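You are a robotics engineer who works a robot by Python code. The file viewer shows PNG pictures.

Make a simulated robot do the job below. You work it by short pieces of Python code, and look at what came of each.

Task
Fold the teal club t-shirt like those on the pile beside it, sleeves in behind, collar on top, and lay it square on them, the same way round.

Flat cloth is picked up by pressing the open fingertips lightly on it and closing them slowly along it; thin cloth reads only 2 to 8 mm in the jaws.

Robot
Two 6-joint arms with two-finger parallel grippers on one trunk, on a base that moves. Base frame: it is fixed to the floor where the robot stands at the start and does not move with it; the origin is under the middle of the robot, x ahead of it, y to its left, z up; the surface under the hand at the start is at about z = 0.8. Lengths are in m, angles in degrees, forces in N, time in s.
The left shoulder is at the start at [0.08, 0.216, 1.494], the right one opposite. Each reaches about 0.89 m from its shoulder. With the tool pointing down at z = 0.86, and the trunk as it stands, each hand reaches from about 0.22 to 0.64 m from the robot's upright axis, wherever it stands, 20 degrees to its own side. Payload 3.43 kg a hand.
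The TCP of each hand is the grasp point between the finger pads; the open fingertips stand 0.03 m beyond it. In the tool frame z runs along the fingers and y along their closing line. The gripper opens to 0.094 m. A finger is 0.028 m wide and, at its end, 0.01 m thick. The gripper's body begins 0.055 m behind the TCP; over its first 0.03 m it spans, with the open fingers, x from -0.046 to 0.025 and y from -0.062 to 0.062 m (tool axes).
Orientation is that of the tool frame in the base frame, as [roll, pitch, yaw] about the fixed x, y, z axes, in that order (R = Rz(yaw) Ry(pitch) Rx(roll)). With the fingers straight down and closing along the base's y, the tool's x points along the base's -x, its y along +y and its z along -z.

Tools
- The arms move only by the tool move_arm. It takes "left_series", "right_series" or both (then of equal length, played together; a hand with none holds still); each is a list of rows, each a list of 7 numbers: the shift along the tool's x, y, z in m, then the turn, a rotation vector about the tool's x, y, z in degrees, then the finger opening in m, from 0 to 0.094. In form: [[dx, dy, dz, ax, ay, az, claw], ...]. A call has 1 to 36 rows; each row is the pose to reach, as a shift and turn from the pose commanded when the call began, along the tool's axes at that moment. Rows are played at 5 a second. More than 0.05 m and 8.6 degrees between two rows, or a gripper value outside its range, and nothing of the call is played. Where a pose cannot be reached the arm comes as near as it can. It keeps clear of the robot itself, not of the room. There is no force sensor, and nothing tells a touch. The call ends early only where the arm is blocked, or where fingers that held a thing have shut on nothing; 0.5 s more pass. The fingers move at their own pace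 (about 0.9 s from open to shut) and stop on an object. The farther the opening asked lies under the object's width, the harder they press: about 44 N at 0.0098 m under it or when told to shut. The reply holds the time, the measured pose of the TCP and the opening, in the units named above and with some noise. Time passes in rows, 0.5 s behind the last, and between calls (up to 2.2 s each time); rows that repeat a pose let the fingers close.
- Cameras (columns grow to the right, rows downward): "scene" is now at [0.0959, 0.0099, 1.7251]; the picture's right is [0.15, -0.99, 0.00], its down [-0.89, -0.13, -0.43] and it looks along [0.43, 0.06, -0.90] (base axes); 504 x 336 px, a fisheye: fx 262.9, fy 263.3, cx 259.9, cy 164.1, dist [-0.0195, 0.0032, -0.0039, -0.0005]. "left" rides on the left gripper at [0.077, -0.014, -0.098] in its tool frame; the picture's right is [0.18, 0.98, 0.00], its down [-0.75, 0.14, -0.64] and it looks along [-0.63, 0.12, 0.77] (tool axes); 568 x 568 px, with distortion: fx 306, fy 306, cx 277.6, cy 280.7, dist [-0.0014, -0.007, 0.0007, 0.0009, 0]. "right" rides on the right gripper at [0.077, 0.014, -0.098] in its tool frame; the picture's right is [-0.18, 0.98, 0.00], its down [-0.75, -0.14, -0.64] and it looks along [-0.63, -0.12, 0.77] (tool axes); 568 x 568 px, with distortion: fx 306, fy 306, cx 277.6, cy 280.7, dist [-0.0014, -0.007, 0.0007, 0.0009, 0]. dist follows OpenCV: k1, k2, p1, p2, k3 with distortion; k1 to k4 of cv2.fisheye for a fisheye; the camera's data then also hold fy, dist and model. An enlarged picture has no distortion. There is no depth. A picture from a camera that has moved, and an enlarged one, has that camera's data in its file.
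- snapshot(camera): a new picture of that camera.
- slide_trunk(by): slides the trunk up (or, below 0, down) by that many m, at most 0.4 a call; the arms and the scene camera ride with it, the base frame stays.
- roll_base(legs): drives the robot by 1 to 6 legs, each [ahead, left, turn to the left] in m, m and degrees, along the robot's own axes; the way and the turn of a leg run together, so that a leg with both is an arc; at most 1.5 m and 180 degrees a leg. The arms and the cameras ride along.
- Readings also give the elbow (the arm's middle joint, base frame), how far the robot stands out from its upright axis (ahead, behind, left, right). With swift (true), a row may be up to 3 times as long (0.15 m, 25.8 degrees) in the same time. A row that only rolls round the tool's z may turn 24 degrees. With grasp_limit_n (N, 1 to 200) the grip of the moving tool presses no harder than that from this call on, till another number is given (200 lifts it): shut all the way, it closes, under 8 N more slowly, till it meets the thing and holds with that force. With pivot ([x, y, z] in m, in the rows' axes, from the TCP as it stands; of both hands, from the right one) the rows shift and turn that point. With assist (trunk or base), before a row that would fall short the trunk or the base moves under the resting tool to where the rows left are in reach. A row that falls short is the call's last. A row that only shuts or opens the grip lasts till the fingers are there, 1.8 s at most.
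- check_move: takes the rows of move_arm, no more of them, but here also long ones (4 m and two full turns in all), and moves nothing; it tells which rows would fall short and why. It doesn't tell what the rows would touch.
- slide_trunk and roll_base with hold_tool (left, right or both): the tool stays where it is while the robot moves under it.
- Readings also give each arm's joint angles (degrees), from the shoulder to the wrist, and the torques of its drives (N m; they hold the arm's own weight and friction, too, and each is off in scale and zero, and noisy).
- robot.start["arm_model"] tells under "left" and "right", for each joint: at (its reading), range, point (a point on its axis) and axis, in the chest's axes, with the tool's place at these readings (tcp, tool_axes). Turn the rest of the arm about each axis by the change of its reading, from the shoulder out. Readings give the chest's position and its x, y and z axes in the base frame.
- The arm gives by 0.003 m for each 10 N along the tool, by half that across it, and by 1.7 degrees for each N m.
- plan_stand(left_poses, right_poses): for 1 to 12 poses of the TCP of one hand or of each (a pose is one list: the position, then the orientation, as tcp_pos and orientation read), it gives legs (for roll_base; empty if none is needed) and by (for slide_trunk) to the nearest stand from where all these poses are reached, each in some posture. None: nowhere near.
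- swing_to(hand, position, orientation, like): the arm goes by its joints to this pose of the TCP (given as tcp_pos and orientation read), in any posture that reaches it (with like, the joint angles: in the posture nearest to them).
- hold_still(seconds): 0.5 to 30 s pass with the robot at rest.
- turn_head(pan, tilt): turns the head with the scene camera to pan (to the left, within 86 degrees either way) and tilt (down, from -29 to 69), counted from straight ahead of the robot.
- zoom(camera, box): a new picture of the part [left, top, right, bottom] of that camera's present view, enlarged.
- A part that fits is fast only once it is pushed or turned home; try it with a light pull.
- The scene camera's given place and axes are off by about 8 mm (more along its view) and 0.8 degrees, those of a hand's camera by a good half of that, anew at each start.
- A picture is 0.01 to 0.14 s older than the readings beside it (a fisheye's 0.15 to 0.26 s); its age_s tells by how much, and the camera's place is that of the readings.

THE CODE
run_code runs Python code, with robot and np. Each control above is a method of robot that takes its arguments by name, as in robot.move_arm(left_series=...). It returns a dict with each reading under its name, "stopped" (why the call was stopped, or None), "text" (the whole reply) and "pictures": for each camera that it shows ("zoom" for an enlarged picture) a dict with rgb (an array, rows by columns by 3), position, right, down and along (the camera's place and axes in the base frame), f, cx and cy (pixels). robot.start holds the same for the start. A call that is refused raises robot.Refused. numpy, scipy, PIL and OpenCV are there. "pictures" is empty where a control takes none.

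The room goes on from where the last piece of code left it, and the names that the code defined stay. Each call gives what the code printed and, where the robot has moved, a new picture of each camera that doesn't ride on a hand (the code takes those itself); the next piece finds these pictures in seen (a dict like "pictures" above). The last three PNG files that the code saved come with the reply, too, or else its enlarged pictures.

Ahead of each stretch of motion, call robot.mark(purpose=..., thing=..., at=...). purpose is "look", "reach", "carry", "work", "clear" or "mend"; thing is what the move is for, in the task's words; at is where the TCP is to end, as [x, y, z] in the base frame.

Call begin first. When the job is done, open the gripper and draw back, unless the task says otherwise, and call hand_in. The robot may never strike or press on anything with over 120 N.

Request:
begin()

```text
The code runs in /workdir/runs/start0.
time_s: 0.0
left_tcp_pos: [0.5556, 0.3135, 1.0706]
left_orientation: [180.0, -0.1, -180.0]
left_gripper_width: 0.094
left_joint angles: [11.6, 24.0, 0.0, 90.5, 0.0, -114.6, -11.7]
left_joint torques: [0.19, 14.52, 0.1, 6.83, 0.07, -0.06, 0.1]
left_elbow: [0.257, 0.252, 1.178]
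right_tcp_pos: [0.5065, -0.2227, 1.0444]
right_orientation: [180.0, 0.0, 180.0]
right_gripper_width: 0.094
right_joint angles: [0.9, 13.8, 0.0, 100.9, 0.0, -114.7, -1.0]
right_joint torques: [0.38, 9.35, -0.24, 8.8, 0.04, -0.08, -0.03]
right_elbow: [0.202, -0.218, 1.151]
trunk travel left (down, up): [-0.825, 0.015]
robot x, y, heading: [-0.003, 0.0008, 0.0]
stands out: [0.6, 0.33, 0.38, 0.3]
chest position: [0.0004, 0.0, 1.4937]
chest axes: [[1.0, 0.0, -0.0003], [0.0, 1.0, 0.0], [0.0003, 0.0, 1.0]]
head pan, tilt: [8.5, 64.2]
at 0 s; pictures: scene
```

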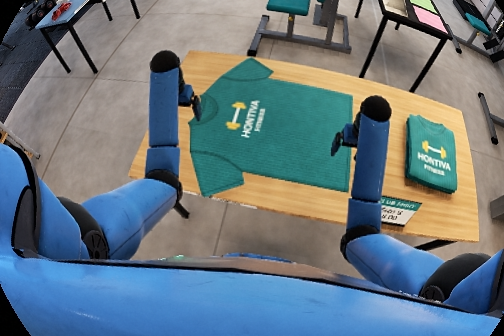

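```python
import numpy as np, cv2, json
from PIL import Image
print(robot.start.keys())
sc=robot.start['pictures']['scene']
print({k:v for k,v in sc.items() if k!='rgb'})
print(robot.start['arm_model'])
def save(p,name,s=1):
    im=Image.fromarray(p['rgb'] if isinstance(p,dict) else p)
    if s!=1: im=im.resize((int(im.width*s),int(im.height*s)),Image.LANCZOS)
    im.save(name)
z1=robot.zoom(camera='scene',box=[170,35,370,215])
print(z1['text'])
z2=robot.zoom(camera='scene',box=[370,95,490,235])
save(z1['pictures']['zoom'],'z1.png');save(z2['pictures']['zoom'],'z2.png')
print({k:v for k,v in z1['pictures']['zoom'].items() if k!='rgb'}, z1['pictures']['zoom']['rgb'].shape)
```

```text
dict_keys(['stopped', 'text', 'time_s', 'left_tcp_pos', 'left_orientation', 'left_gripper_width', 'left_joint angles', 'left_joint torques', 'left_elbow', 'right_tcp_pos', 'right_orientation', 'right_gripper_width', 'right_joint angles', 'right_joint torques', 'right_elbow', 'trunk travel left (down, up)', 'robot x, y, heading', 'stands out', 'chest position', 'chest axes', 'head pan, tilt', 'pictures', 'arm_model'])
{'position': array([0.0959, 0.0099, 1.7251]), 'right': array([ 0.1484, -0.9889,  0.    ]), 'down': array([-0.8907, -0.1337, -0.4345]), 'along': array([ 0.4297,  0.0645, -0.9007]), 'f': 262.9, 'cx': 259.9, 'cy': 164.1, 'fy': 263.3, 'dist': array([-0.0195,  0.0032, -0.0039, -0.0005]), 'model': 'fisheye', 'age_s': 0.242}
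{'left': {'at': [11.64, 23.99, 0.0, 90.53, 0.01, -114.57, -11.66], 'range': [[-107.0, 107.0], [-66.0, 124.0], [0.0, 0.0], [2.0, 147.0], [-164.0, 164.0], [-115.0, 115.0], [-172.0, 172.0]], 'point': [[0.0796, 0.2156, 0.1021], [0.0796, 0.2156, 0.0002], [0.123, 0.2245, -0.0991], [0.2572, 0.2522, -0.3158], [0.3628, 0.2739, -0.3073], [0.5552, 0.3136, -0.2176], [0.5551, 0.3135, -0.2876]], 'axis': [[-0.0003, 0.0, 1.0], [0.2018, -0.9794, 0.0], [0.0, 0.0, 0.0], [0.2018, -0.9794, 0.0], [-0.891, -0.1836, -0.4152], [0.2017, -0.9794, 0.0002], [0.0006, 0.0003, 1.0]], 'slides': [False, False, False, False, False, False, False], 'tcp': [0.555, 0.3135, -0.4226], 'tool_axes': [[-1.0, 0.0004, 0.0006], [0.0004, 1.0, -0.0003], [-0.0006, -0.0003, -1.0]]}, 'right': {'at': [0.94, 13.81, 0.0, 100.88, -0.02, -114.71, -0.97], 'range': [[-107.0, 107.0], [-66.0, 124.0], [0.0, 0.0], [2.0, 147.0], [-164.0, 164.0], [-115.0, 115.0], [-172.0, 172.0]], 'point': [[0.0796, -0.2157, 0.1021], [0.0796, -0.2157, 0.0002], [0.1056, -0.2161, -0.1054], [0.2021, -0.2177, -0.3429], [0.3099, -0.2194, -0.334], [0.5061, -0.2227, -0.2438], [0.5061, -0.2227, -0.3138]], 'axis': [[0.0003, 0.0, -1.0], [-0.0164, -0.9999, 0.0], [0.0, 0.0, 0.0], [-0.0164, -0.9999, 0.0], [0.9084, -0.0149, 0.4179], [-0.0165, -0.9999, 0.0003], [-0.0002, -0.0002, -1.0]], 'slides': [False, False, False, False, False, False, False], 'tcp': [0.506, -0.2227, -0.4488], 'tool_axes': [[-1.0, -0.0003, 0.0002], [-0.0003, 1.0, -0.0002], [-0.0002, -0.0002, -1.0]]}}
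2.16 times; it has an f, cx and cy of its own
{'position': array([0.0959, 0.0099, 1.7251]), 'right': array([ 0.1484, -0.9889,  0.    ]), 'down': array([-0.8907, -0.1337, -0.4345]), 'along': array([ 0.4297,  0.0645, -0.9007]), 'f': 568.4, 'cx': 223.2, 'cy': 356.6, 'age_s': 0.242} (504, 504, 3)
at 0 s; pictures: z1.png, z2.png
```

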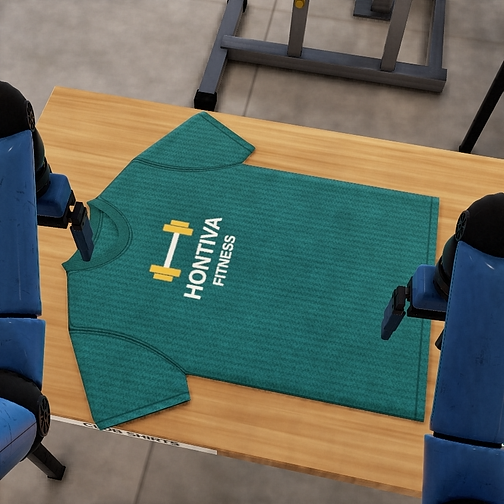

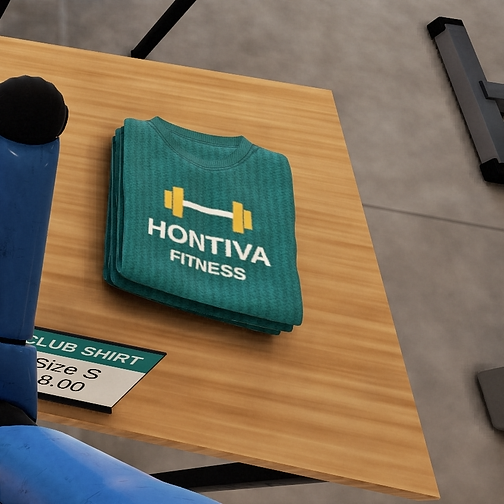

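```python
l0=robot.snapshot(camera='left');r0=robot.snapshot(camera='right')
print(l0['text'])
L0=l0['pictures']['left'];R0=r0['pictures']['right']
save(L0,'l0.png',1.5);save(R0,'r0.png',1.5)
print({k:v for k,v in L0.items() if k!='rgb'})
print({k:v for k,v in R0.items() if k!='rgb'})
```

```text
taken
{'position': array([0.4786, 0.2992, 1.1684]), 'right': array([-1.825e-01,  9.832e-01, -3.000e-04]), 'down': array([0.7535, 0.1401, 0.6424]), 'along': array([ 0.6316,  0.117 , -0.7663]), 'f': 306.0, 'cx': 277.6, 'cy': 280.7, 'fy': 306.0, 'dist': array([-0.0014, -0.007 ,  0.0007,  0.0009,  0.    ]), 'model': 'radial', 'age_s': 0.017}
{'position': array([ 0.4295, -0.2081,  1.1424]), 'right': array([1.849e-01, 9.828e-01, 1.000e-04]), 'down': array([ 0.753 , -0.1417,  0.6425]), 'along': array([ 0.6314, -0.1187, -0.7662]), 'f': 306.0, 'cx': 277.6, 'cy': 280.7, 'fy': 306.0, 'dist': array([-0.0014, -0.007 ,  0.0007,  0.0009,  0.    ]), 'model': 'radial', 'age_s': 0.02}
at 0 s; pictures: l0.png, r0.png
```

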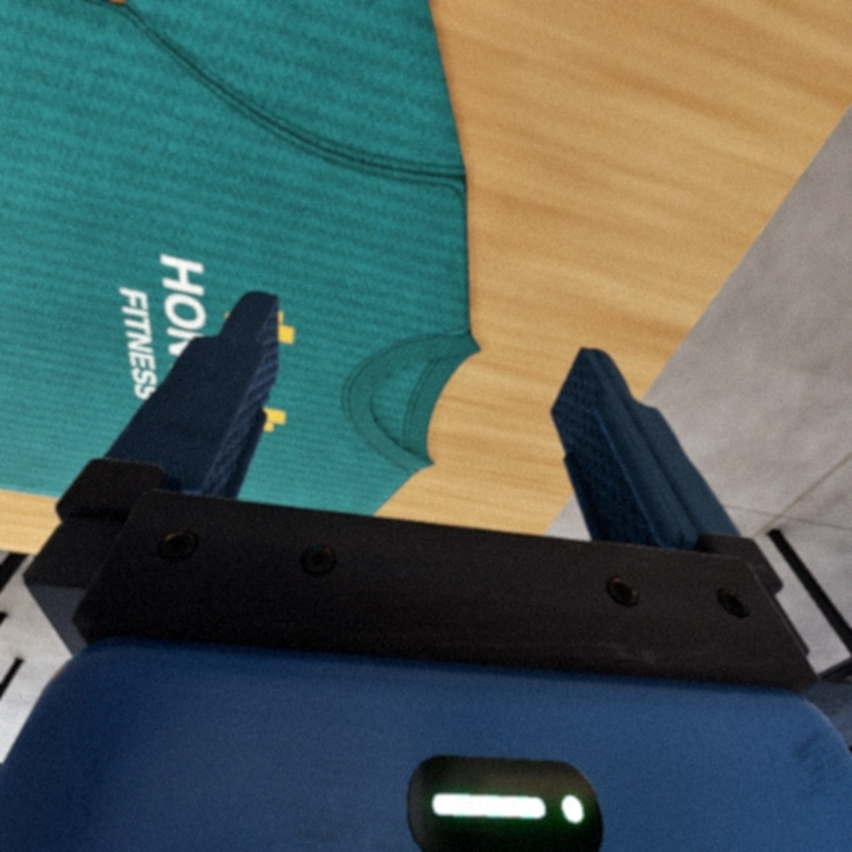

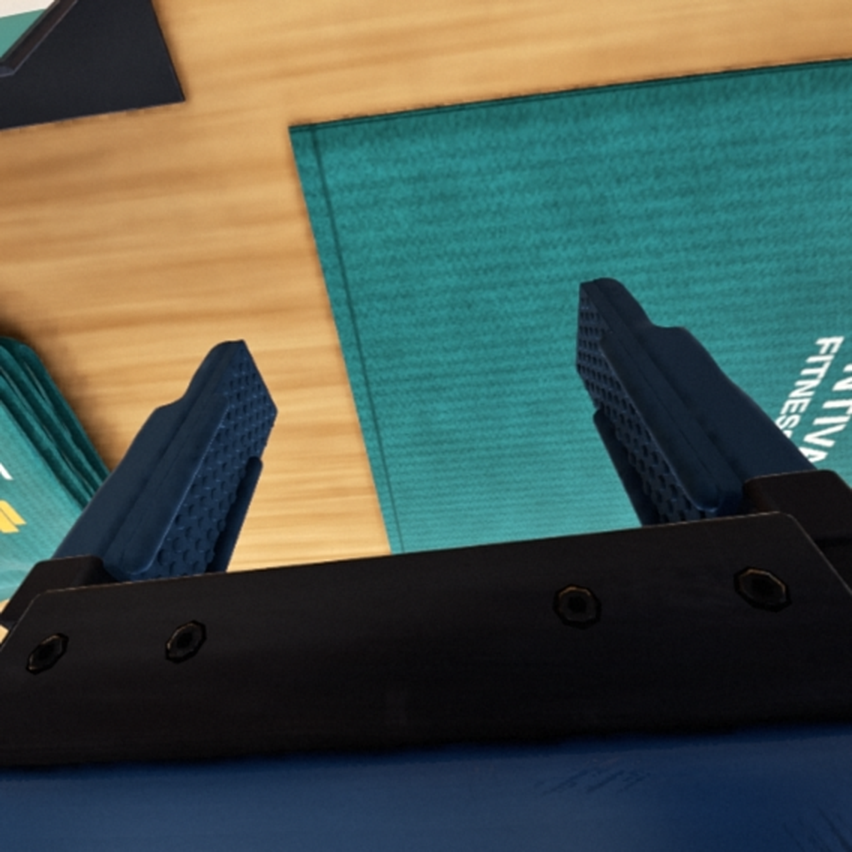

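```python
def ray(p,u,v):
    fx=p['f'];fy=p.get('fy',fx)
    K=np.array([[fx,0,p['cx']],[0,fy,p['cy']],[0,0,1.]])
    pt=np.array([[[u,v]]],float)
    m=p.get('model')
    if m=='fisheye': n=cv2.fisheye.undistortPoints(pt,K,np.array(p['dist'],float))[0,0]
    elif m=='radial': n=cv2.undistortPoints(pt,K,np.array(p['dist'],float))[0,0]
    else: n=np.array([(u-p['cx'])/fx,(v-p['cy'])/fy])
    d=n[0]*np.array(p['right'])+n[1]*np.array(p['down'])+np.array(p['along'])
    return np.array(p['position']),d/np.linalg.norm(d)
def onz(p,u,v,z):
    o,d=ray(p,u,v); return o+d*(z-o[2])/d[2]
def proj(p,P):
    P=np.atleast_2d(np.array(P,float))-p['position']
    x=P@p['right'];y=P@p['down'];z=P@p['along']
    fx=p['f'];fy=p.get('fy',fx);m=p.get('model')
    if m=='fisheye':
        r=np.hypot(x,y);th=np.arctan2(r,z);k=p['dist']
        td=th*(1+k[0]*th**2+k[1]*th**4+k[2]*th**6+k[3]*th**8)
        a=x/np.maximum(r,1e-9)*td;b=y/np.maximum(r,1e-9)*td
    else:
        zz=np.where(z>1e-3,z,np.nan);a=x/zz;b=y/zz
        if m=='radial':
            k=p['dist'];r2=a*a+b*b;c=1+k[0]*r2+k[1]*r2**2+k[4]*r2**3
            c=np.where(r2<3,c,np.nan)
            a,b=a*c+2*k[2]*a*b+k[3]*(r2+2*a*a), b*c+k[2]*(r2+2*b*b)+2*k[3]*a*b
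    return np.stack([a*fx+p['cx'],b*fy+p['cy']],1)
def tri(obs):
    A=np.zeros((3,3));b=np.zeros(3);rs=[]
    for p,u,v in obs:
        o,d=ray(p,u,v);M=np.eye(3)-np.outer(d,d);A+=M;b+=M@o;rs.append((o,M))
    X=np.linalg.solve(A,b)
    return X,[round(float(np.linalg.norm(M@(X-o))),4) for o,M in rs]
def top(p,z,xr=(0.2,1.0),yr=(-0.85,0.55),res=0.001,grid=True):
    xs=np.arange(xr[1],xr[0],-res);ys=np.arange(yr[1],yr[0],-res)
    Y,X=np.meshgrid(ys,xs)
    uv=proj(p,np.stack([X.ravel(),Y.ravel(),np.full(X.size,z)],1))
    uv=np.nan_to_num(uv,nan=-10).astype(np.float32)
    im=cv2.remap(p['rgb'],uv[:,0].reshape(X.shape),uv[:,1].reshape(X.shape),cv2.INTER_CUBIC)
    if grid: im=gridit(im,xr,yr,res)
    return im
def gridit(im,xr,yr,res,step=0.05):
    im=im.copy();ov=im.copy()
    for x in np.arange(np.ceil(xr[0]/step)*step,xr[1],step):
        r=int(round((xr[1]-x)/res));cv2.line(ov,(0,r),(im.shape[1],r),(255,255,255),1)
    for y in np.arange(np.ceil(yr[0]/step)*step,yr[1],step):
        c=int(round((yr[1]-y)/res));cv2.line(ov,(c,0),(c,im.shape[0]),(255,255,255),1)
    im=cv2.addWeighted(im,0.7,ov,0.3,0)
    for x in np.arange(np.ceil(xr[0]/step)*step,xr[1],step):
        r=int(round((xr[1]-x)/res));cv2.putText(im,'%.2f'%x,(2,r-2),0,0.4,(255,255,0),1)
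    for y in np.arange(np.ceil(yr[0]/step)*step,yr[1],step):
        c=int(round((yr[1]-y)/res));cv2.putText(im,'%.2f'%y,(c-15,12),0,0.35,(255,255,0),1)
    return im
np.set_printoptions(precision=4,suppress=True)
Z1=z1['pictures']['zoom'];Z2=z2['pictures']['zoom']
print('hem near corner',tri([(Z1,422,421),(R0,289/1.5,127/1.5)]))
print('armpit near',tri([(Z1,188,374),(L0,124/1.5,4/1.5)]))
print('collar near',tri([(Z1,62,264),(L0,481/1.5,350/1.5)]))
print('shoulder seam near',tri([(Z1,68,329),(L0,466/1.5,177/1.5)]))
save(top(sc,0.8),'t0.png')
save(top(L0,0.8,xr=(0.25,0.9),yr=(-0.35,0.55)),'t1.png')
save(top(R0,0.8,xr=(0.25,0.9),yr=(-0.7,0.3)),'t2.png')
```

```text
hem near corner (array([ 0.4566, -0.2807,  0.8233]), [0.0089, 0.0089])
armpit near (array([0.4908, 0.1303, 0.812 ]), [0.0023, 0.0023])
collar near (array([0.6222, 0.3698, 0.9095]), [0.0025, 0.0025])
shoulder seam near (array([0.537 , 0.3489, 0.8371]), [0.007, 0.007])
at 0 s; pictures: t0.png, t1.png, t2.png
```

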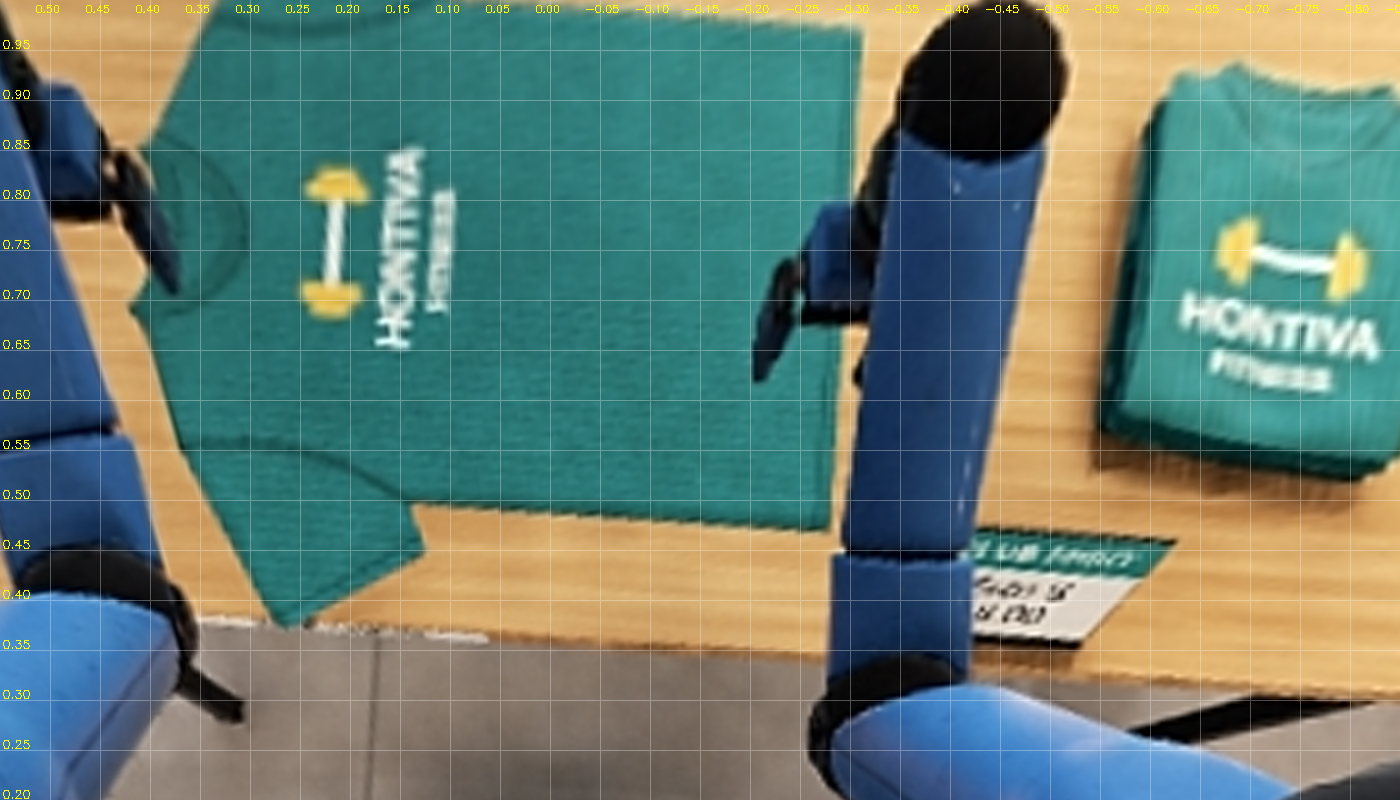

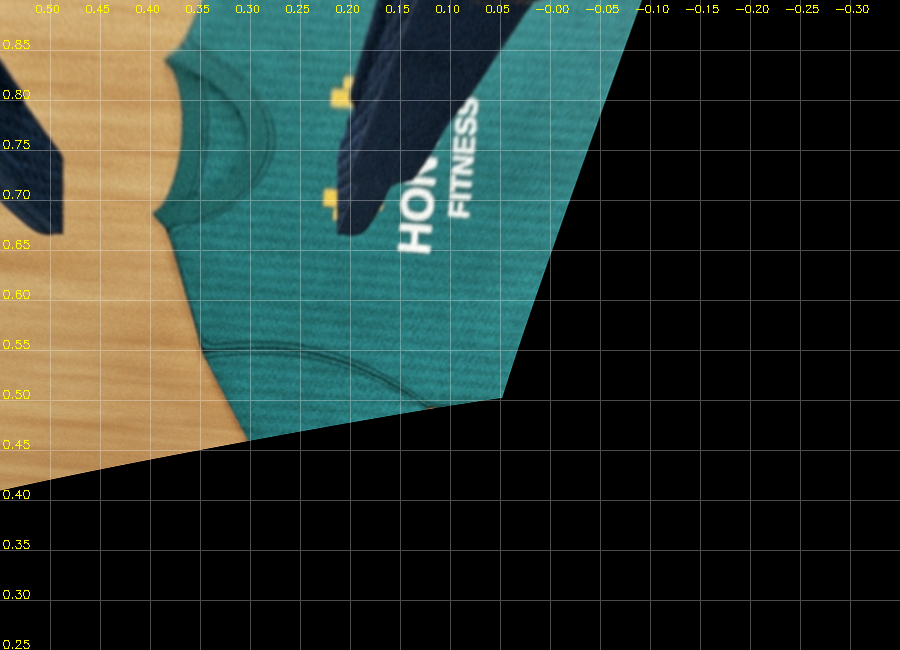

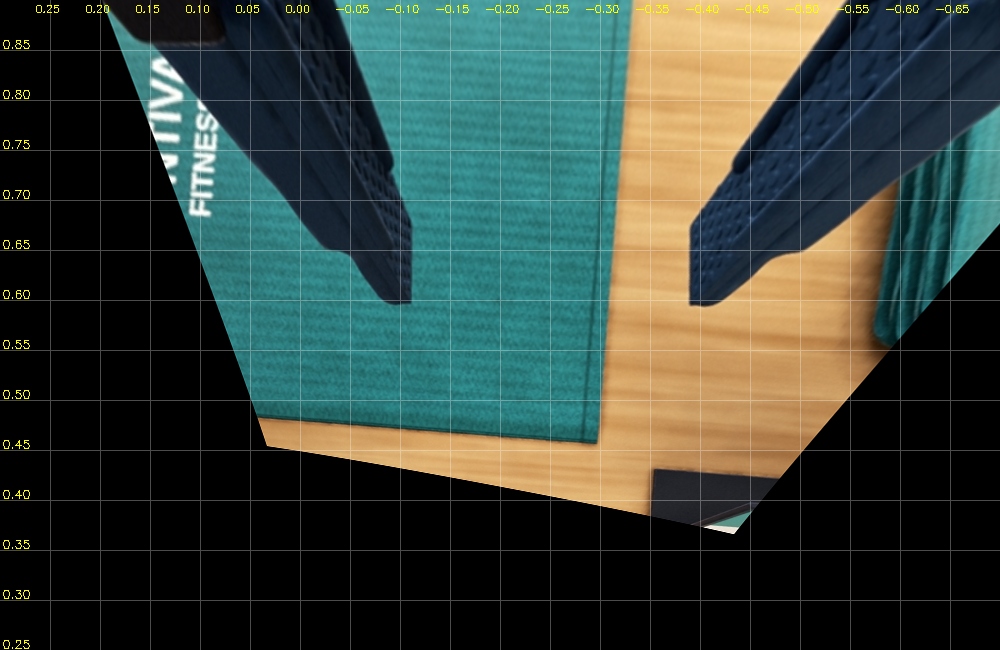

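```python
def zoom(cam,box):
    return robot.zoom(camera=cam,box=[int(b) for b in box])['pictures']['zoom']
ZL=zoom('left',[60,150,200,290]); ZR=zoom('right',[468,210,568,310]); ZS=zoom('scene',[185,75,275,165])
save(ZL,'a.png',1.5);save(ZR,'b.png',1.5);save(ZS,'c.png',1.7)
for z in (ZL,ZR,ZS): print(z['rgb'].shape,z['f'])
```

```text
(568, 568, 3) 1228.4
(568, 568, 3) 1709.3
(504, 504, 3) 1372.6
at 0 s; pictures: a.png, b.png, c.png
```

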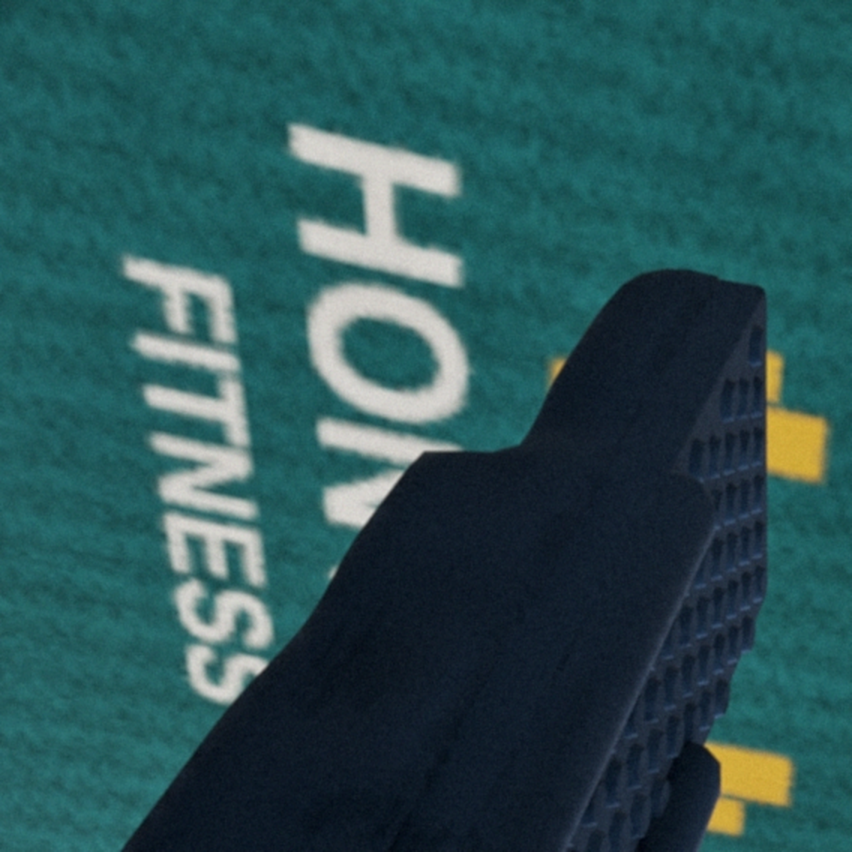

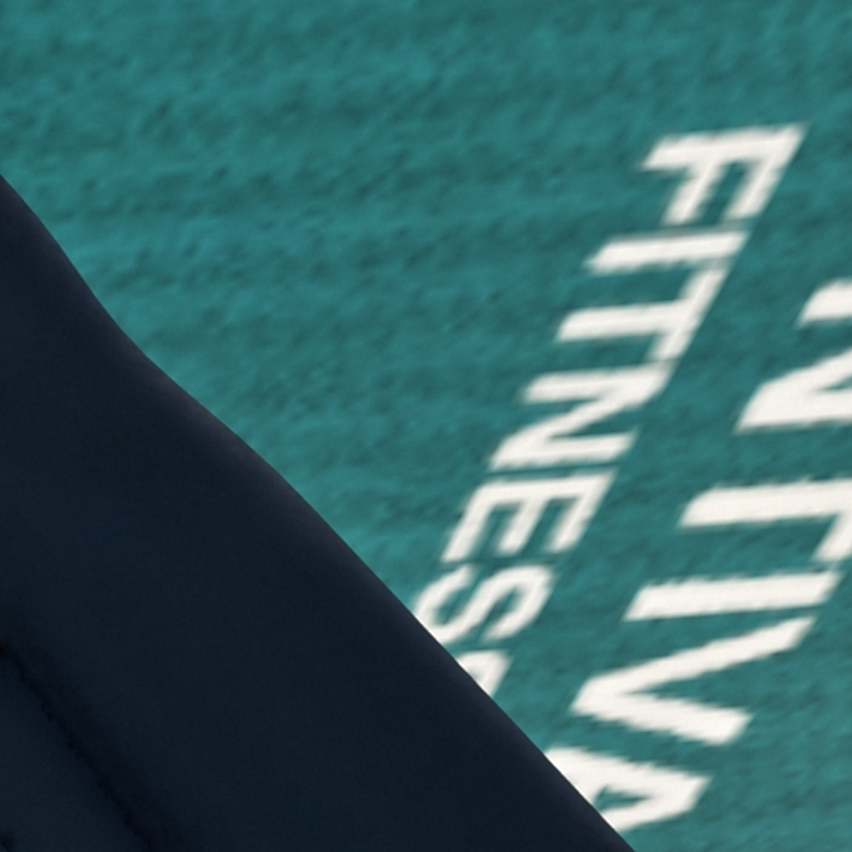

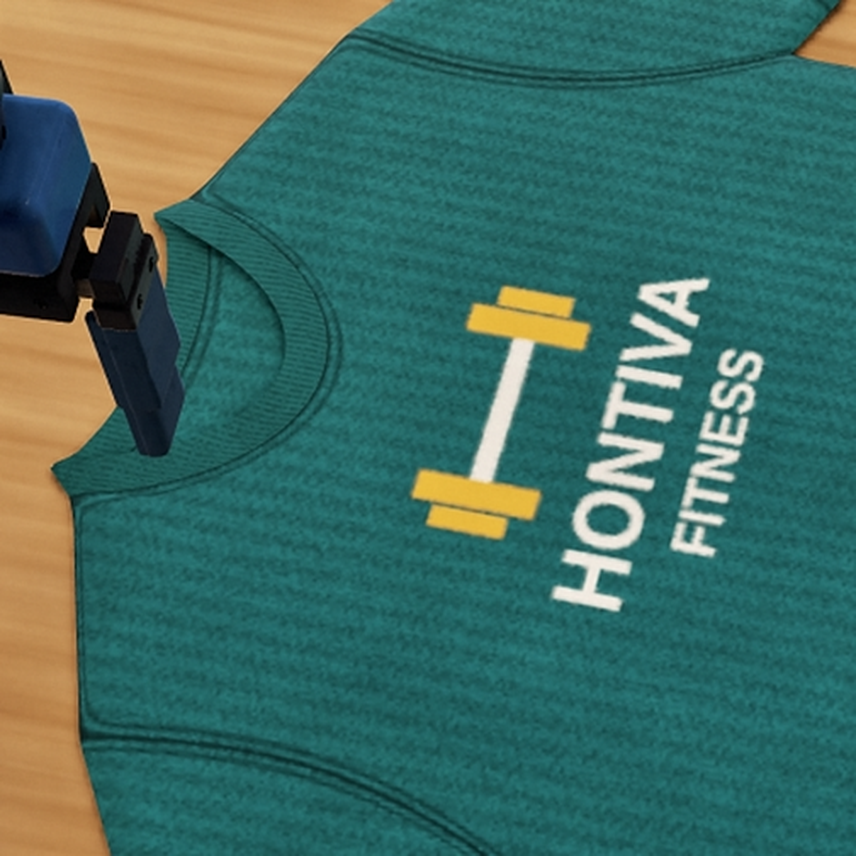

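```python
print('F foot',tri([(ZL,124/1.5,256/1.5),(ZR,667/1.5,135/1.5)]))
print('F top',tri([(ZL,229/1.5,277/1.5),(ZR,806/1.5,123/1.5)]))
print('E foot right',tri([(ZL,177/1.5,566/1.5),(ZR,443/1.5,562/1.5)]))
print('scene', onz(ZS,714/1.7,557/1.7,0.8), onz(ZS,670/1.7,549/1.7,0.8))
ZLn=zoom('left',[215,195,345,325]); ZRh=zoom('right',[170,50,280,160]); ZP=zoom('scene',[392,105,482,200])
save(ZLn,'a.png',1.5);save(ZRh,'b.png',1.5);save(ZP,'c.png',1.7)
```

```text
F foot (array([0.6794, 0.0862, 0.8067]), [0.0001, 0.0001])
F top (array([0.6811, 0.1061, 0.8061]), [0.0002, 0.0002])
E foot right (array([0.76  , 0.0797, 0.8056]), [0.0015, 0.0015])
scene [0.6869 0.0993 0.8   ] [0.6882 0.1203 0.8   ]
at 0 s; pictures: a.png, b.png, c.png
```

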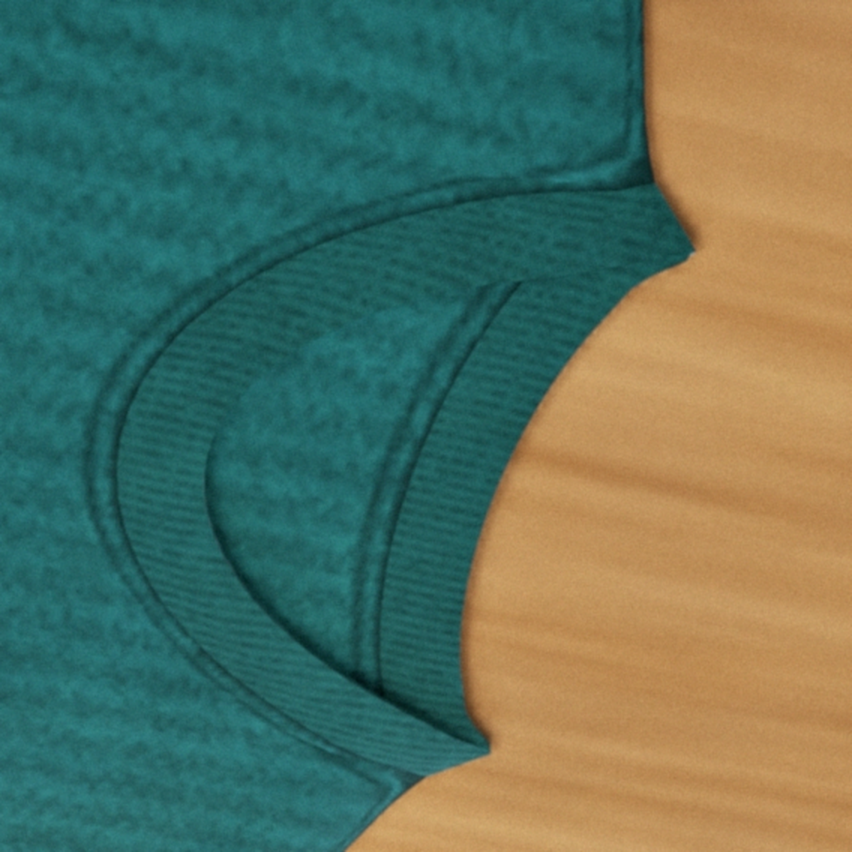

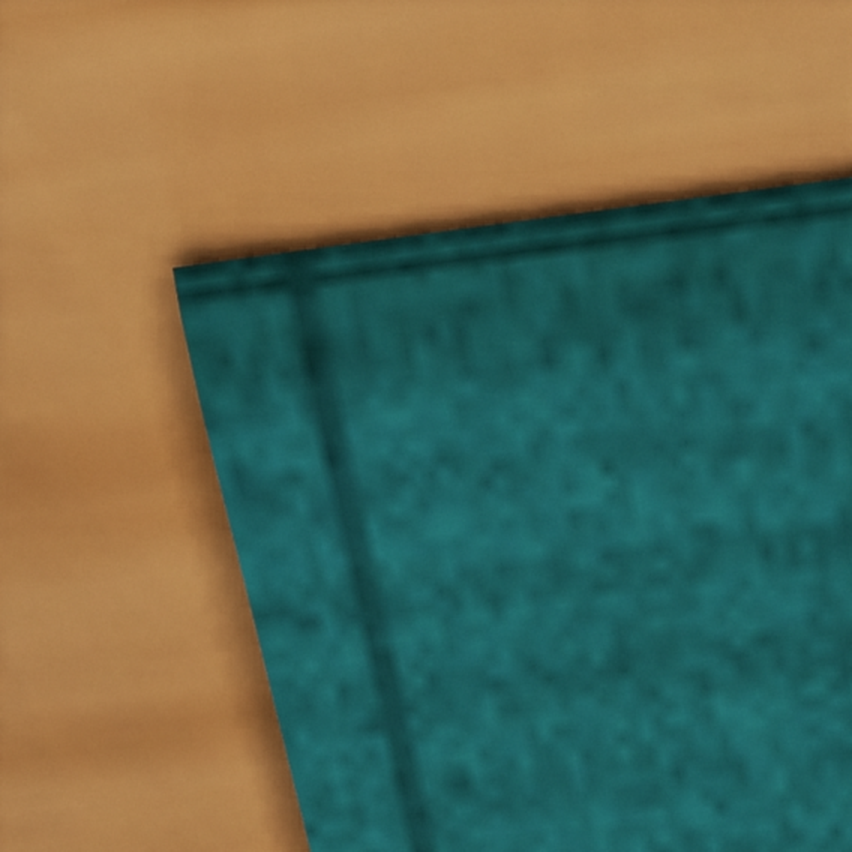

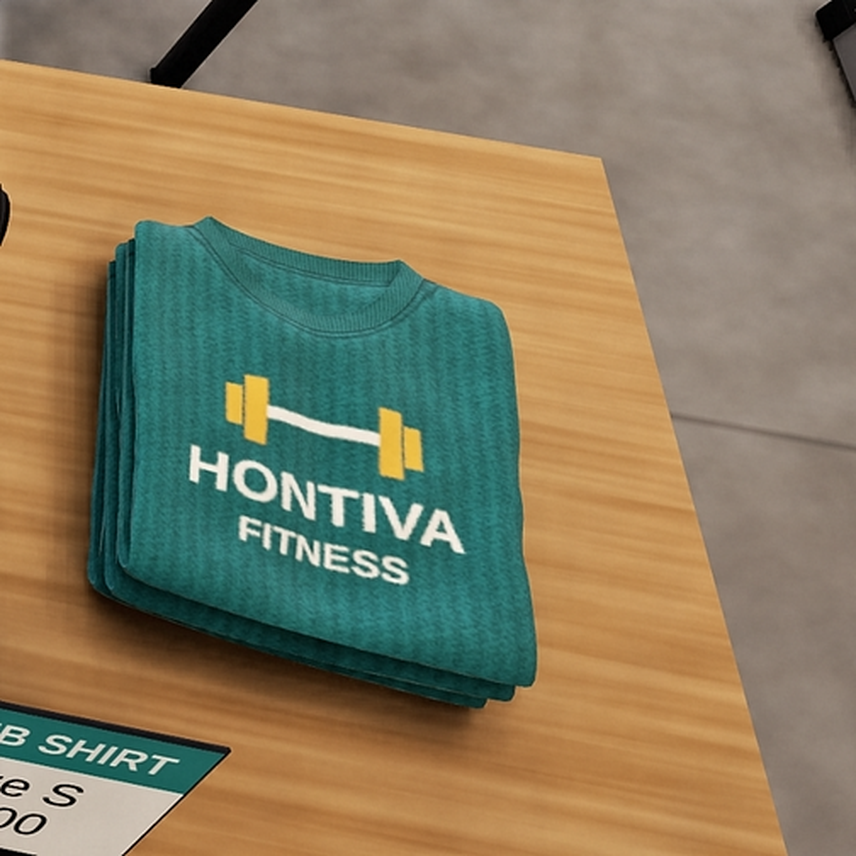

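```python
from scipy.spatial.transform import Rotation as Rot
from scipy.optimize import least_squares
ZH=zoom('scene',[315,150,375,210]); ZA=zoom('scene',[180,140,260,210]); ZF=zoom('scene',[215,45,295,110]); ZG=zoom('scene',[325,70,385,130])
def cat(ps,s=1):
    im=np.concatenate([p['rgb'] for p in ps],1); return im
save(cat([ZH,ZG]),'a.png',1.5);save(cat([ZA,ZF]),'b.png',1.5)
ZRp=zoom('right',[0,190,130,380]); save(ZRp,'c.png',1.5)
```

```text
at 0 s; pictures: a.png, b.png, c.png
```

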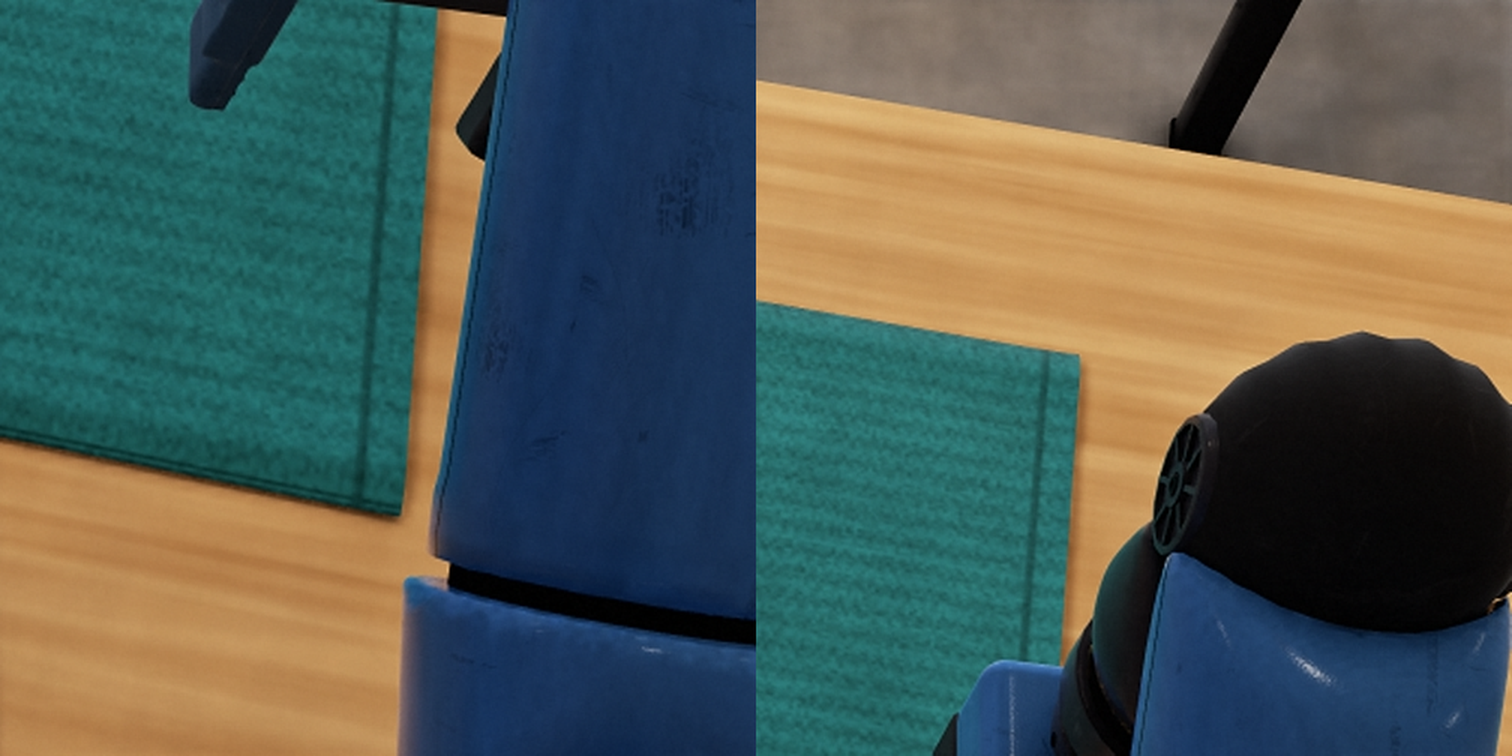

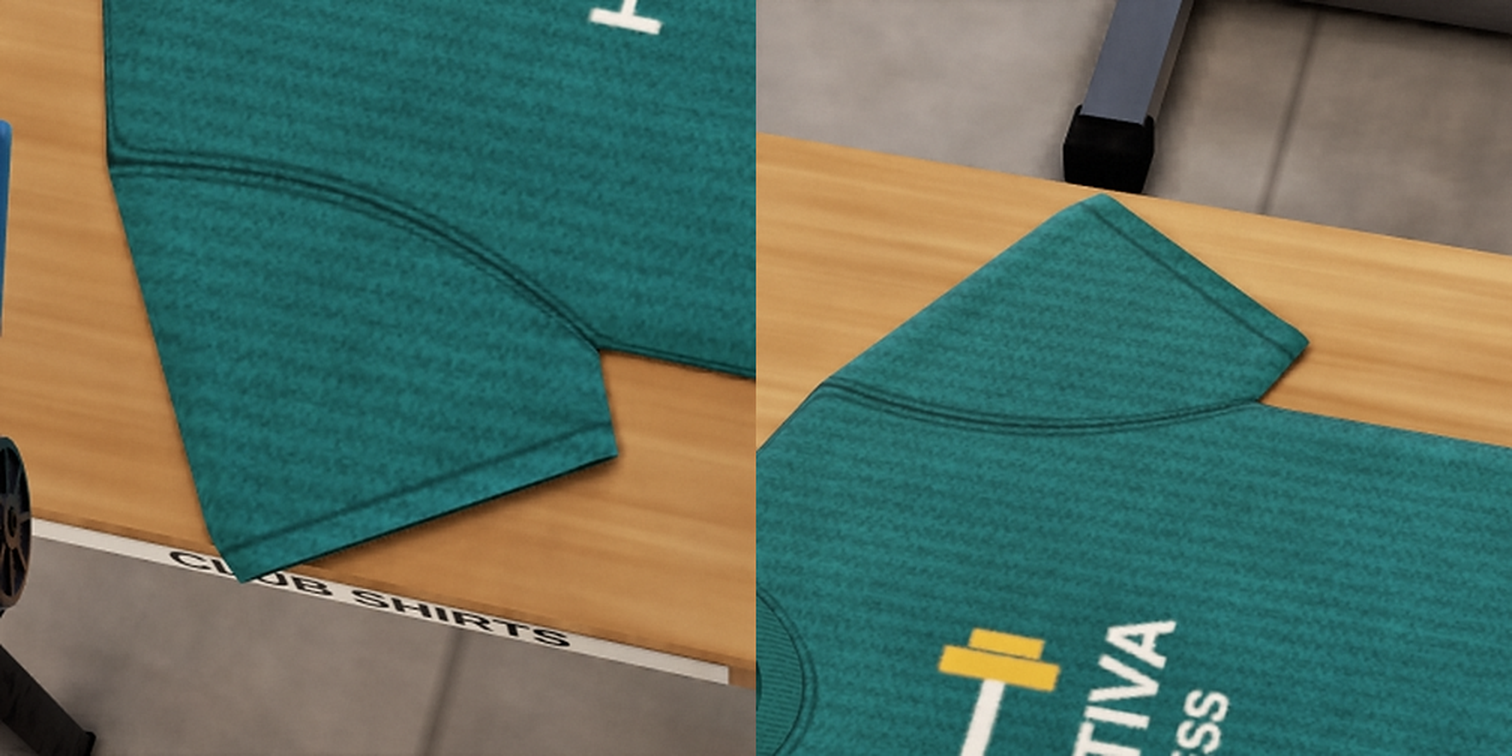

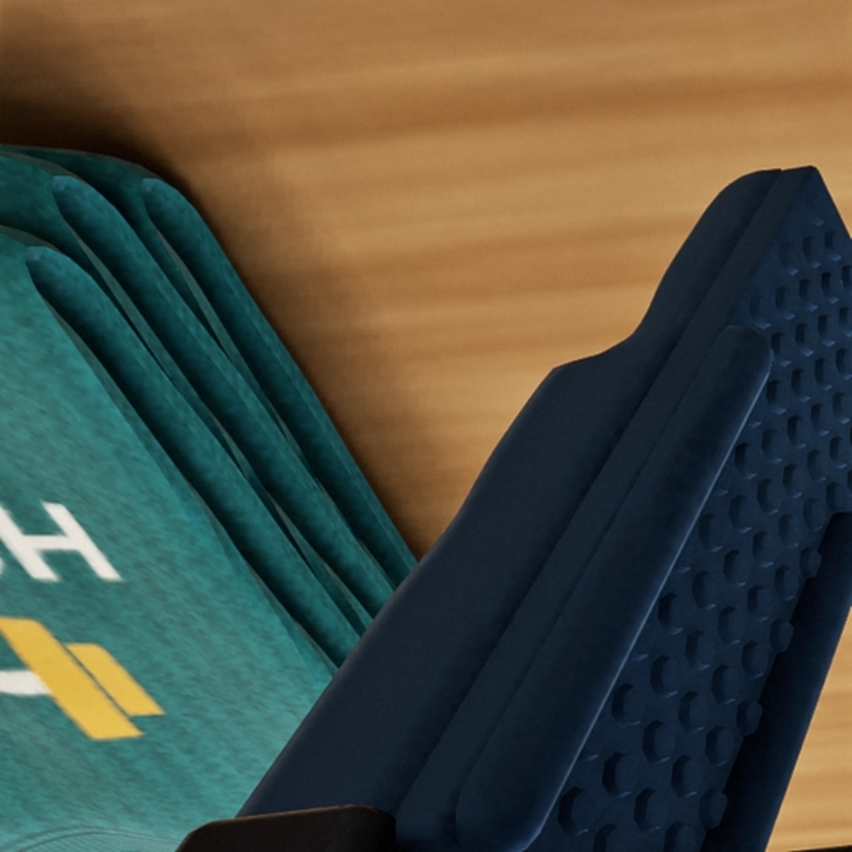

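```python
zc=0.805
cor=[ (np.array([0.6794,0.0862,0.8067]),ZS,714/1.7,557/1.7),
      (np.array([0.6811,0.1061,0.8061]),ZS,670/1.7,549/1.7),
      (onz(ZRh,174/1.5,268/1.5,0.804),ZH,401/1.5,517/1.5),
      (onz(ZLn,696/1.5,252/1.5,0.805),ZS,51/1.7,467/1.7),
      (onz(ZLn,491/1.5,751/1.5,0.805),ZS,154/1.7,214/1.7),
      (onz(L0,466/1.5,177/1.5,0.804),ZS,80/1.7,738/1.7),
      (onz(L0,124/1.5,4/1.5,0.804),ZA,599/1.5,350/1.5),
      (onz(ZL,290/1.5,124/1.5,0.806),ZS,620/1.7,612/1.7),
    ]
def corr(p,x):
    q=dict(p);B=np.stack([p['right'],p['down'],p['along']],1)
    Bn=B@Rot.from_rotvec(x[3:]).as_matrix()
    q['position']=p['position']+B@x[:3];q['right'],q['down'],q['along']=Bn.T
    return q
def res(x):
    r=[]
    for P,p,u,v in cor:
        r+=list((onz(corr(p,x),u,v,P[2])-P)[:2]/0.003)
    return np.r_[r,x[:3]/np.array([.006,.006,.01]),x[3:]/np.radians(0.6)]
s=least_squares(res,np.zeros(6));XS=s.x;print(XS,np.degrees(XS[3:]),res(XS)*0.003)
C=lambda p:corr(p,XS)
pts={'hem near':onz(C(ZH),401/1.5,517/1.5,zc),'hem far':onz(C(ZG),(1080-756)/1.5,355/1.5,zc),
'pit near':onz(C(ZA),599/1.5,350/1.5,zc),'pit far':onz(C(ZF),(1258-756)/1.5,402/1.5,zc),
'tip near':onz(C(ZA),240/1.5,582/1.5,zc),'tip far':onz(C(ZF),(1103-756)/1.5,193/1.5,zc),
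'cuff near':onz(C(ZA),618/1.5,457/1.5,zc),'cuff far':onz(C(ZF),(1309-756)/1.5,343/1.5,zc),
'sh near':onz(C(ZS),80/1.7,738/1.7,zc),'sh far':onz(C(ZS),345/1.7,37/1.7,zc),
'col near':onz(C(ZS),51/1.7,467/1.7,zc),'col far':onz(C(ZS),154/1.7,214/1.7,zc),
'colb near':onz(C(ZS),71/1.7,497/1.7,zc),'colb far':onz(C(ZS),199/1.7,194/1.7,zc),
'H':onz(C(ZS),620/1.7,612/1.7,zc),'A':onz(C(ZS),709/1.7,278/1.7,zc)}
for k,v in pts.items(): print(k,v)
print('print width',np.linalg.norm(pts['H']-pts['A']))
print('pile H foot',tri([(C(ZP),189/1.7,481/1.7),(ZRp,62/1.5,503/1.5)]))
print('pile H top',tri([(C(ZP),193/1.7,445/1.7),(ZRp,123/1.5,580/1.5)]))
print('pile weight',tri([(C(ZP),245/1.7,374/1.7),(ZRp,144/1.5,735/1.5)]))
for z in (0.84,0.86,0.88):
    a=onz(C(ZP),189/1.7,481/1.7,z);b=onz(C(ZP),466/1.7,554/1.7,z);print(z,np.linalg.norm(a-b))
save(top(C(ZP),0.86,xr=(0.4,1.0),yr=(-1.0,-0.4),res=0.0007),'a.png')
save(top(C(Z1),0.805,xr=(0.3,1.2),yr=(-0.4,0.55),res=0.001),'b.png')
```

```text
[ 0.0001 -0.0019  0.0048 -0.0054  0.0124  0.0048] [-0.3112  0.7081  0.2732] [-0.0002 -0.0023 -0.0002 -0.0014  0.0034  0.0033  0.0006  0.0014  0.0023
  0.0015 -0.0014  0.0016 -0.0041 -0.0024 -0.001  -0.0017  0.0001 -0.0009
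  0.0014 -0.0016  0.0035  0.0014]
hem near [ 0.4595 -0.2915  0.805 ]
hem far [ 0.9584 -0.3289  0.805 ]
pit near [0.4884 0.1225 0.805 ]
pit far [0.9908 0.0856 0.805 ]
tip near [0.3676 0.2482 0.805 ]
tip far [1.1317 0.1908 0.805 ]
cuff near [0.4421 0.1067 0.805 ]
cuff far [1.0367 0.0636 0.805 ]
sh near [0.5459 0.3493 0.805 ]
sh far [0.9679 0.3183 0.805 ]
col near [0.6845 0.3994 0.805 ]
col far [0.8391 0.3881 0.805 ]
colb near [0.6695 0.3858 0.805 ]
colb far [0.8549 0.3689 0.805 ]
H [0.6448 0.1224 0.805 ]
A [0.84   0.1089 0.805 ]
print width 0.19571565806481114
pile H foot (array([ 0.618 , -0.5915,  0.8777]), [0.0004, 0.0004])
pile H top (array([ 0.649 , -0.5999,  0.8763]), [0.0005, 0.0005])
pile weight (array([ 0.715 , -0.6478,  0.8761]), [0.0013, 0.0013])
0.84 0.1920840378285267
0.86 0.1877264357536101
0.88 0.18336883367869378
at 0 s; pictures: a.png, b.png
```

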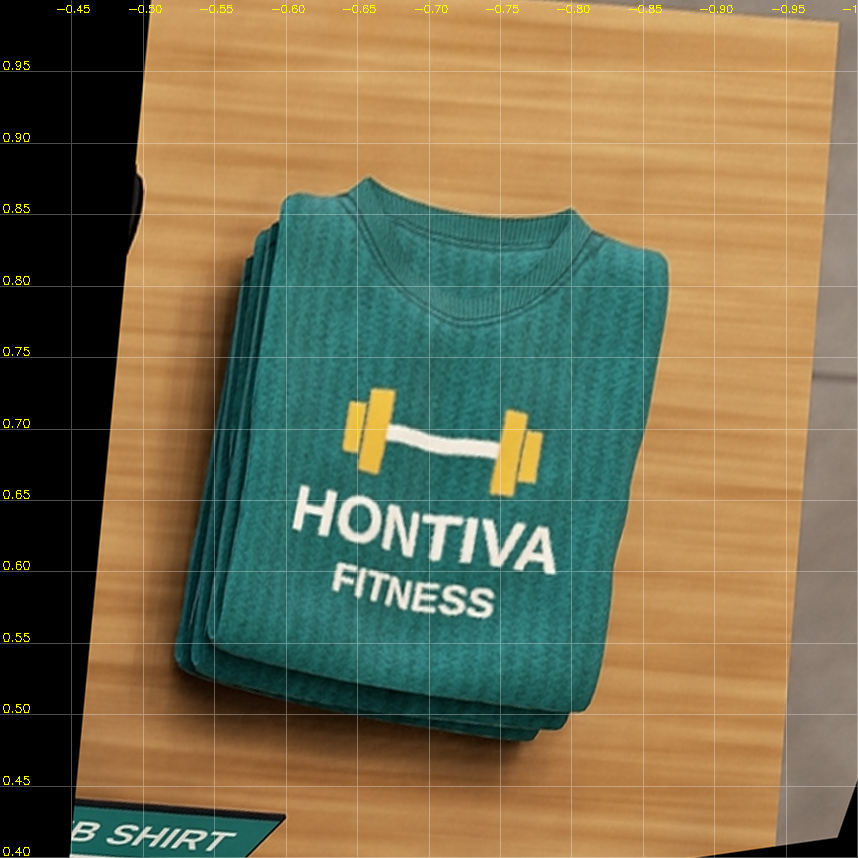

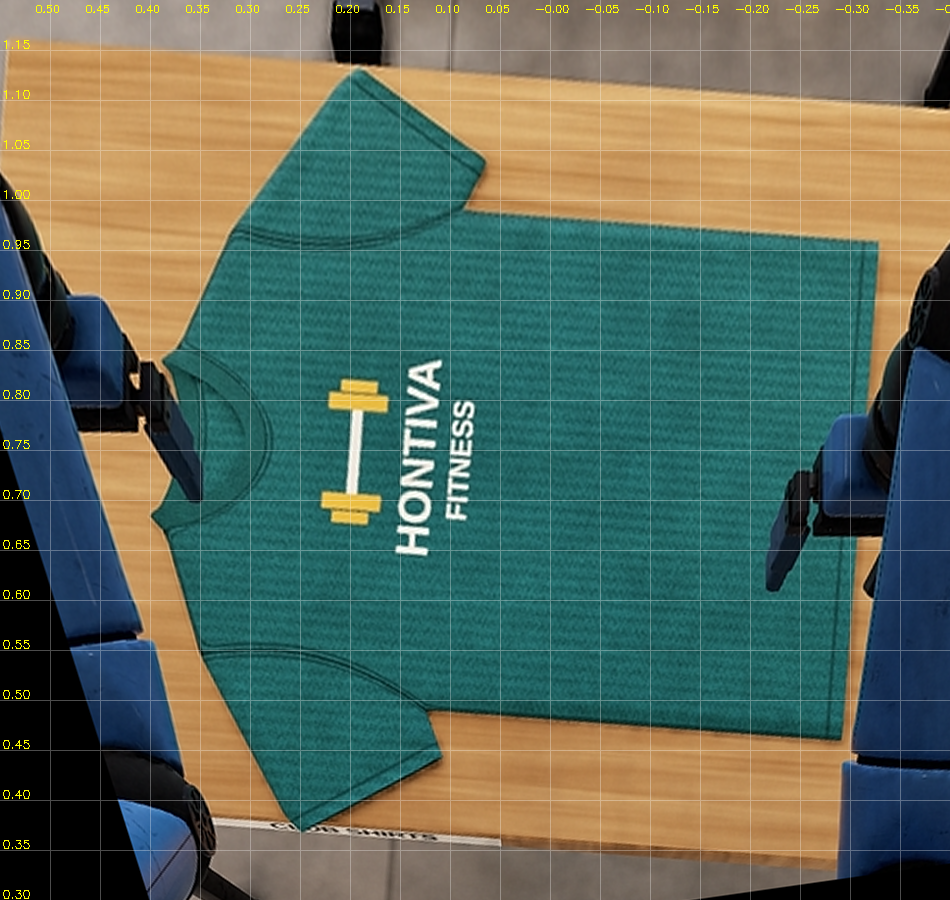

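```python
ZB=zoom('scene',[150,170,330,290]); ZB2=zoom('scene',[360,180,500,280])
save(cat([ZB,ZB2]),'a.png',1.5)
AM=robot.start['arm_model']
def fk(side,q):
    m=AM[side];R=np.array(m['tool_axes']).T;p=np.array(m['tcp'],float)
    el=np.array(m['point'][3],float);wr=np.array(m['point'][5],float)
    for j in range(6,-1,-1):
        if j==2: continue
        ax=np.array(m['axis'][j]);ax=ax/np.linalg.norm(ax);o=np.array(m['point'][j])
        Rj=Rot.from_rotvec(ax*np.radians(q[j]-m['at'][j])).as_matrix()
        p=o+Rj@(p-o);R=Rj@R
        if j<3: el=o+Rj@(el-o)
        if j<5: wr=o+Rj@(wr-o)
    return p,R,el,wr
IDX=[0,1,3,4,5,6]
def ik(side,p,R,chest,q0,head=0.0):
    Rb=Rot.from_euler('z',head,degrees=True).as_matrix()
    pc=Rb.T@(np.array(p)-chest);Rc=Rb.T@R
    rg=np.array(AM[side]['range'])[IDX]
    def f(x):
        q=np.zeros(7);q[IDX]=x;a,b,_,_=fk(side,q)
        return np.r_[(a-pc)*10,Rot.from_matrix(b.T@Rc).as_rotvec()]
    x0=np.clip(np.array(q0,float)[IDX],rg[:,0]+.1,rg[:,1]-.1)
    s=least_squares(f,x0,bounds=(rg[:,0],rg[:,1]),x_scale=50.)
    q=np.zeros(7);q[IDX]=s.x
    return q,np.linalg.norm(s.fun[:3])/10,np.degrees(np.linalg.norm(s.fun[3:]))
Rdown=np.diag([-1.,1,-1])
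def Rz(a): return Rot.from_euler('z',a,degrees=True).as_matrix()
def Rax(ax,a): return Rot.from_rotvec(np.array(ax,float)/np.linalg.norm(ax)*np.radians(a)).as_matrix()
print(fk('left',AM['left']['at']))
print('left foot',onz(C(sc),187,216,0.0),'base front',onz(C(sc),255,252,0.25))
```

```text
(array([ 0.555 ,  0.3135, -0.4226]), array([[-1.    ,  0.0004, -0.0006],
       [ 0.0004,  1.    , -0.0003],
       [ 0.0006, -0.0003, -1.    ]]), array([ 0.2572,  0.2522, -0.3158]), array([ 0.5552,  0.3136, -0.2176]))
left foot [0.4508 0.5497 0.    ] base front [0.2579 0.0465 0.25  ]
at 0 s; pictures: a.png
```

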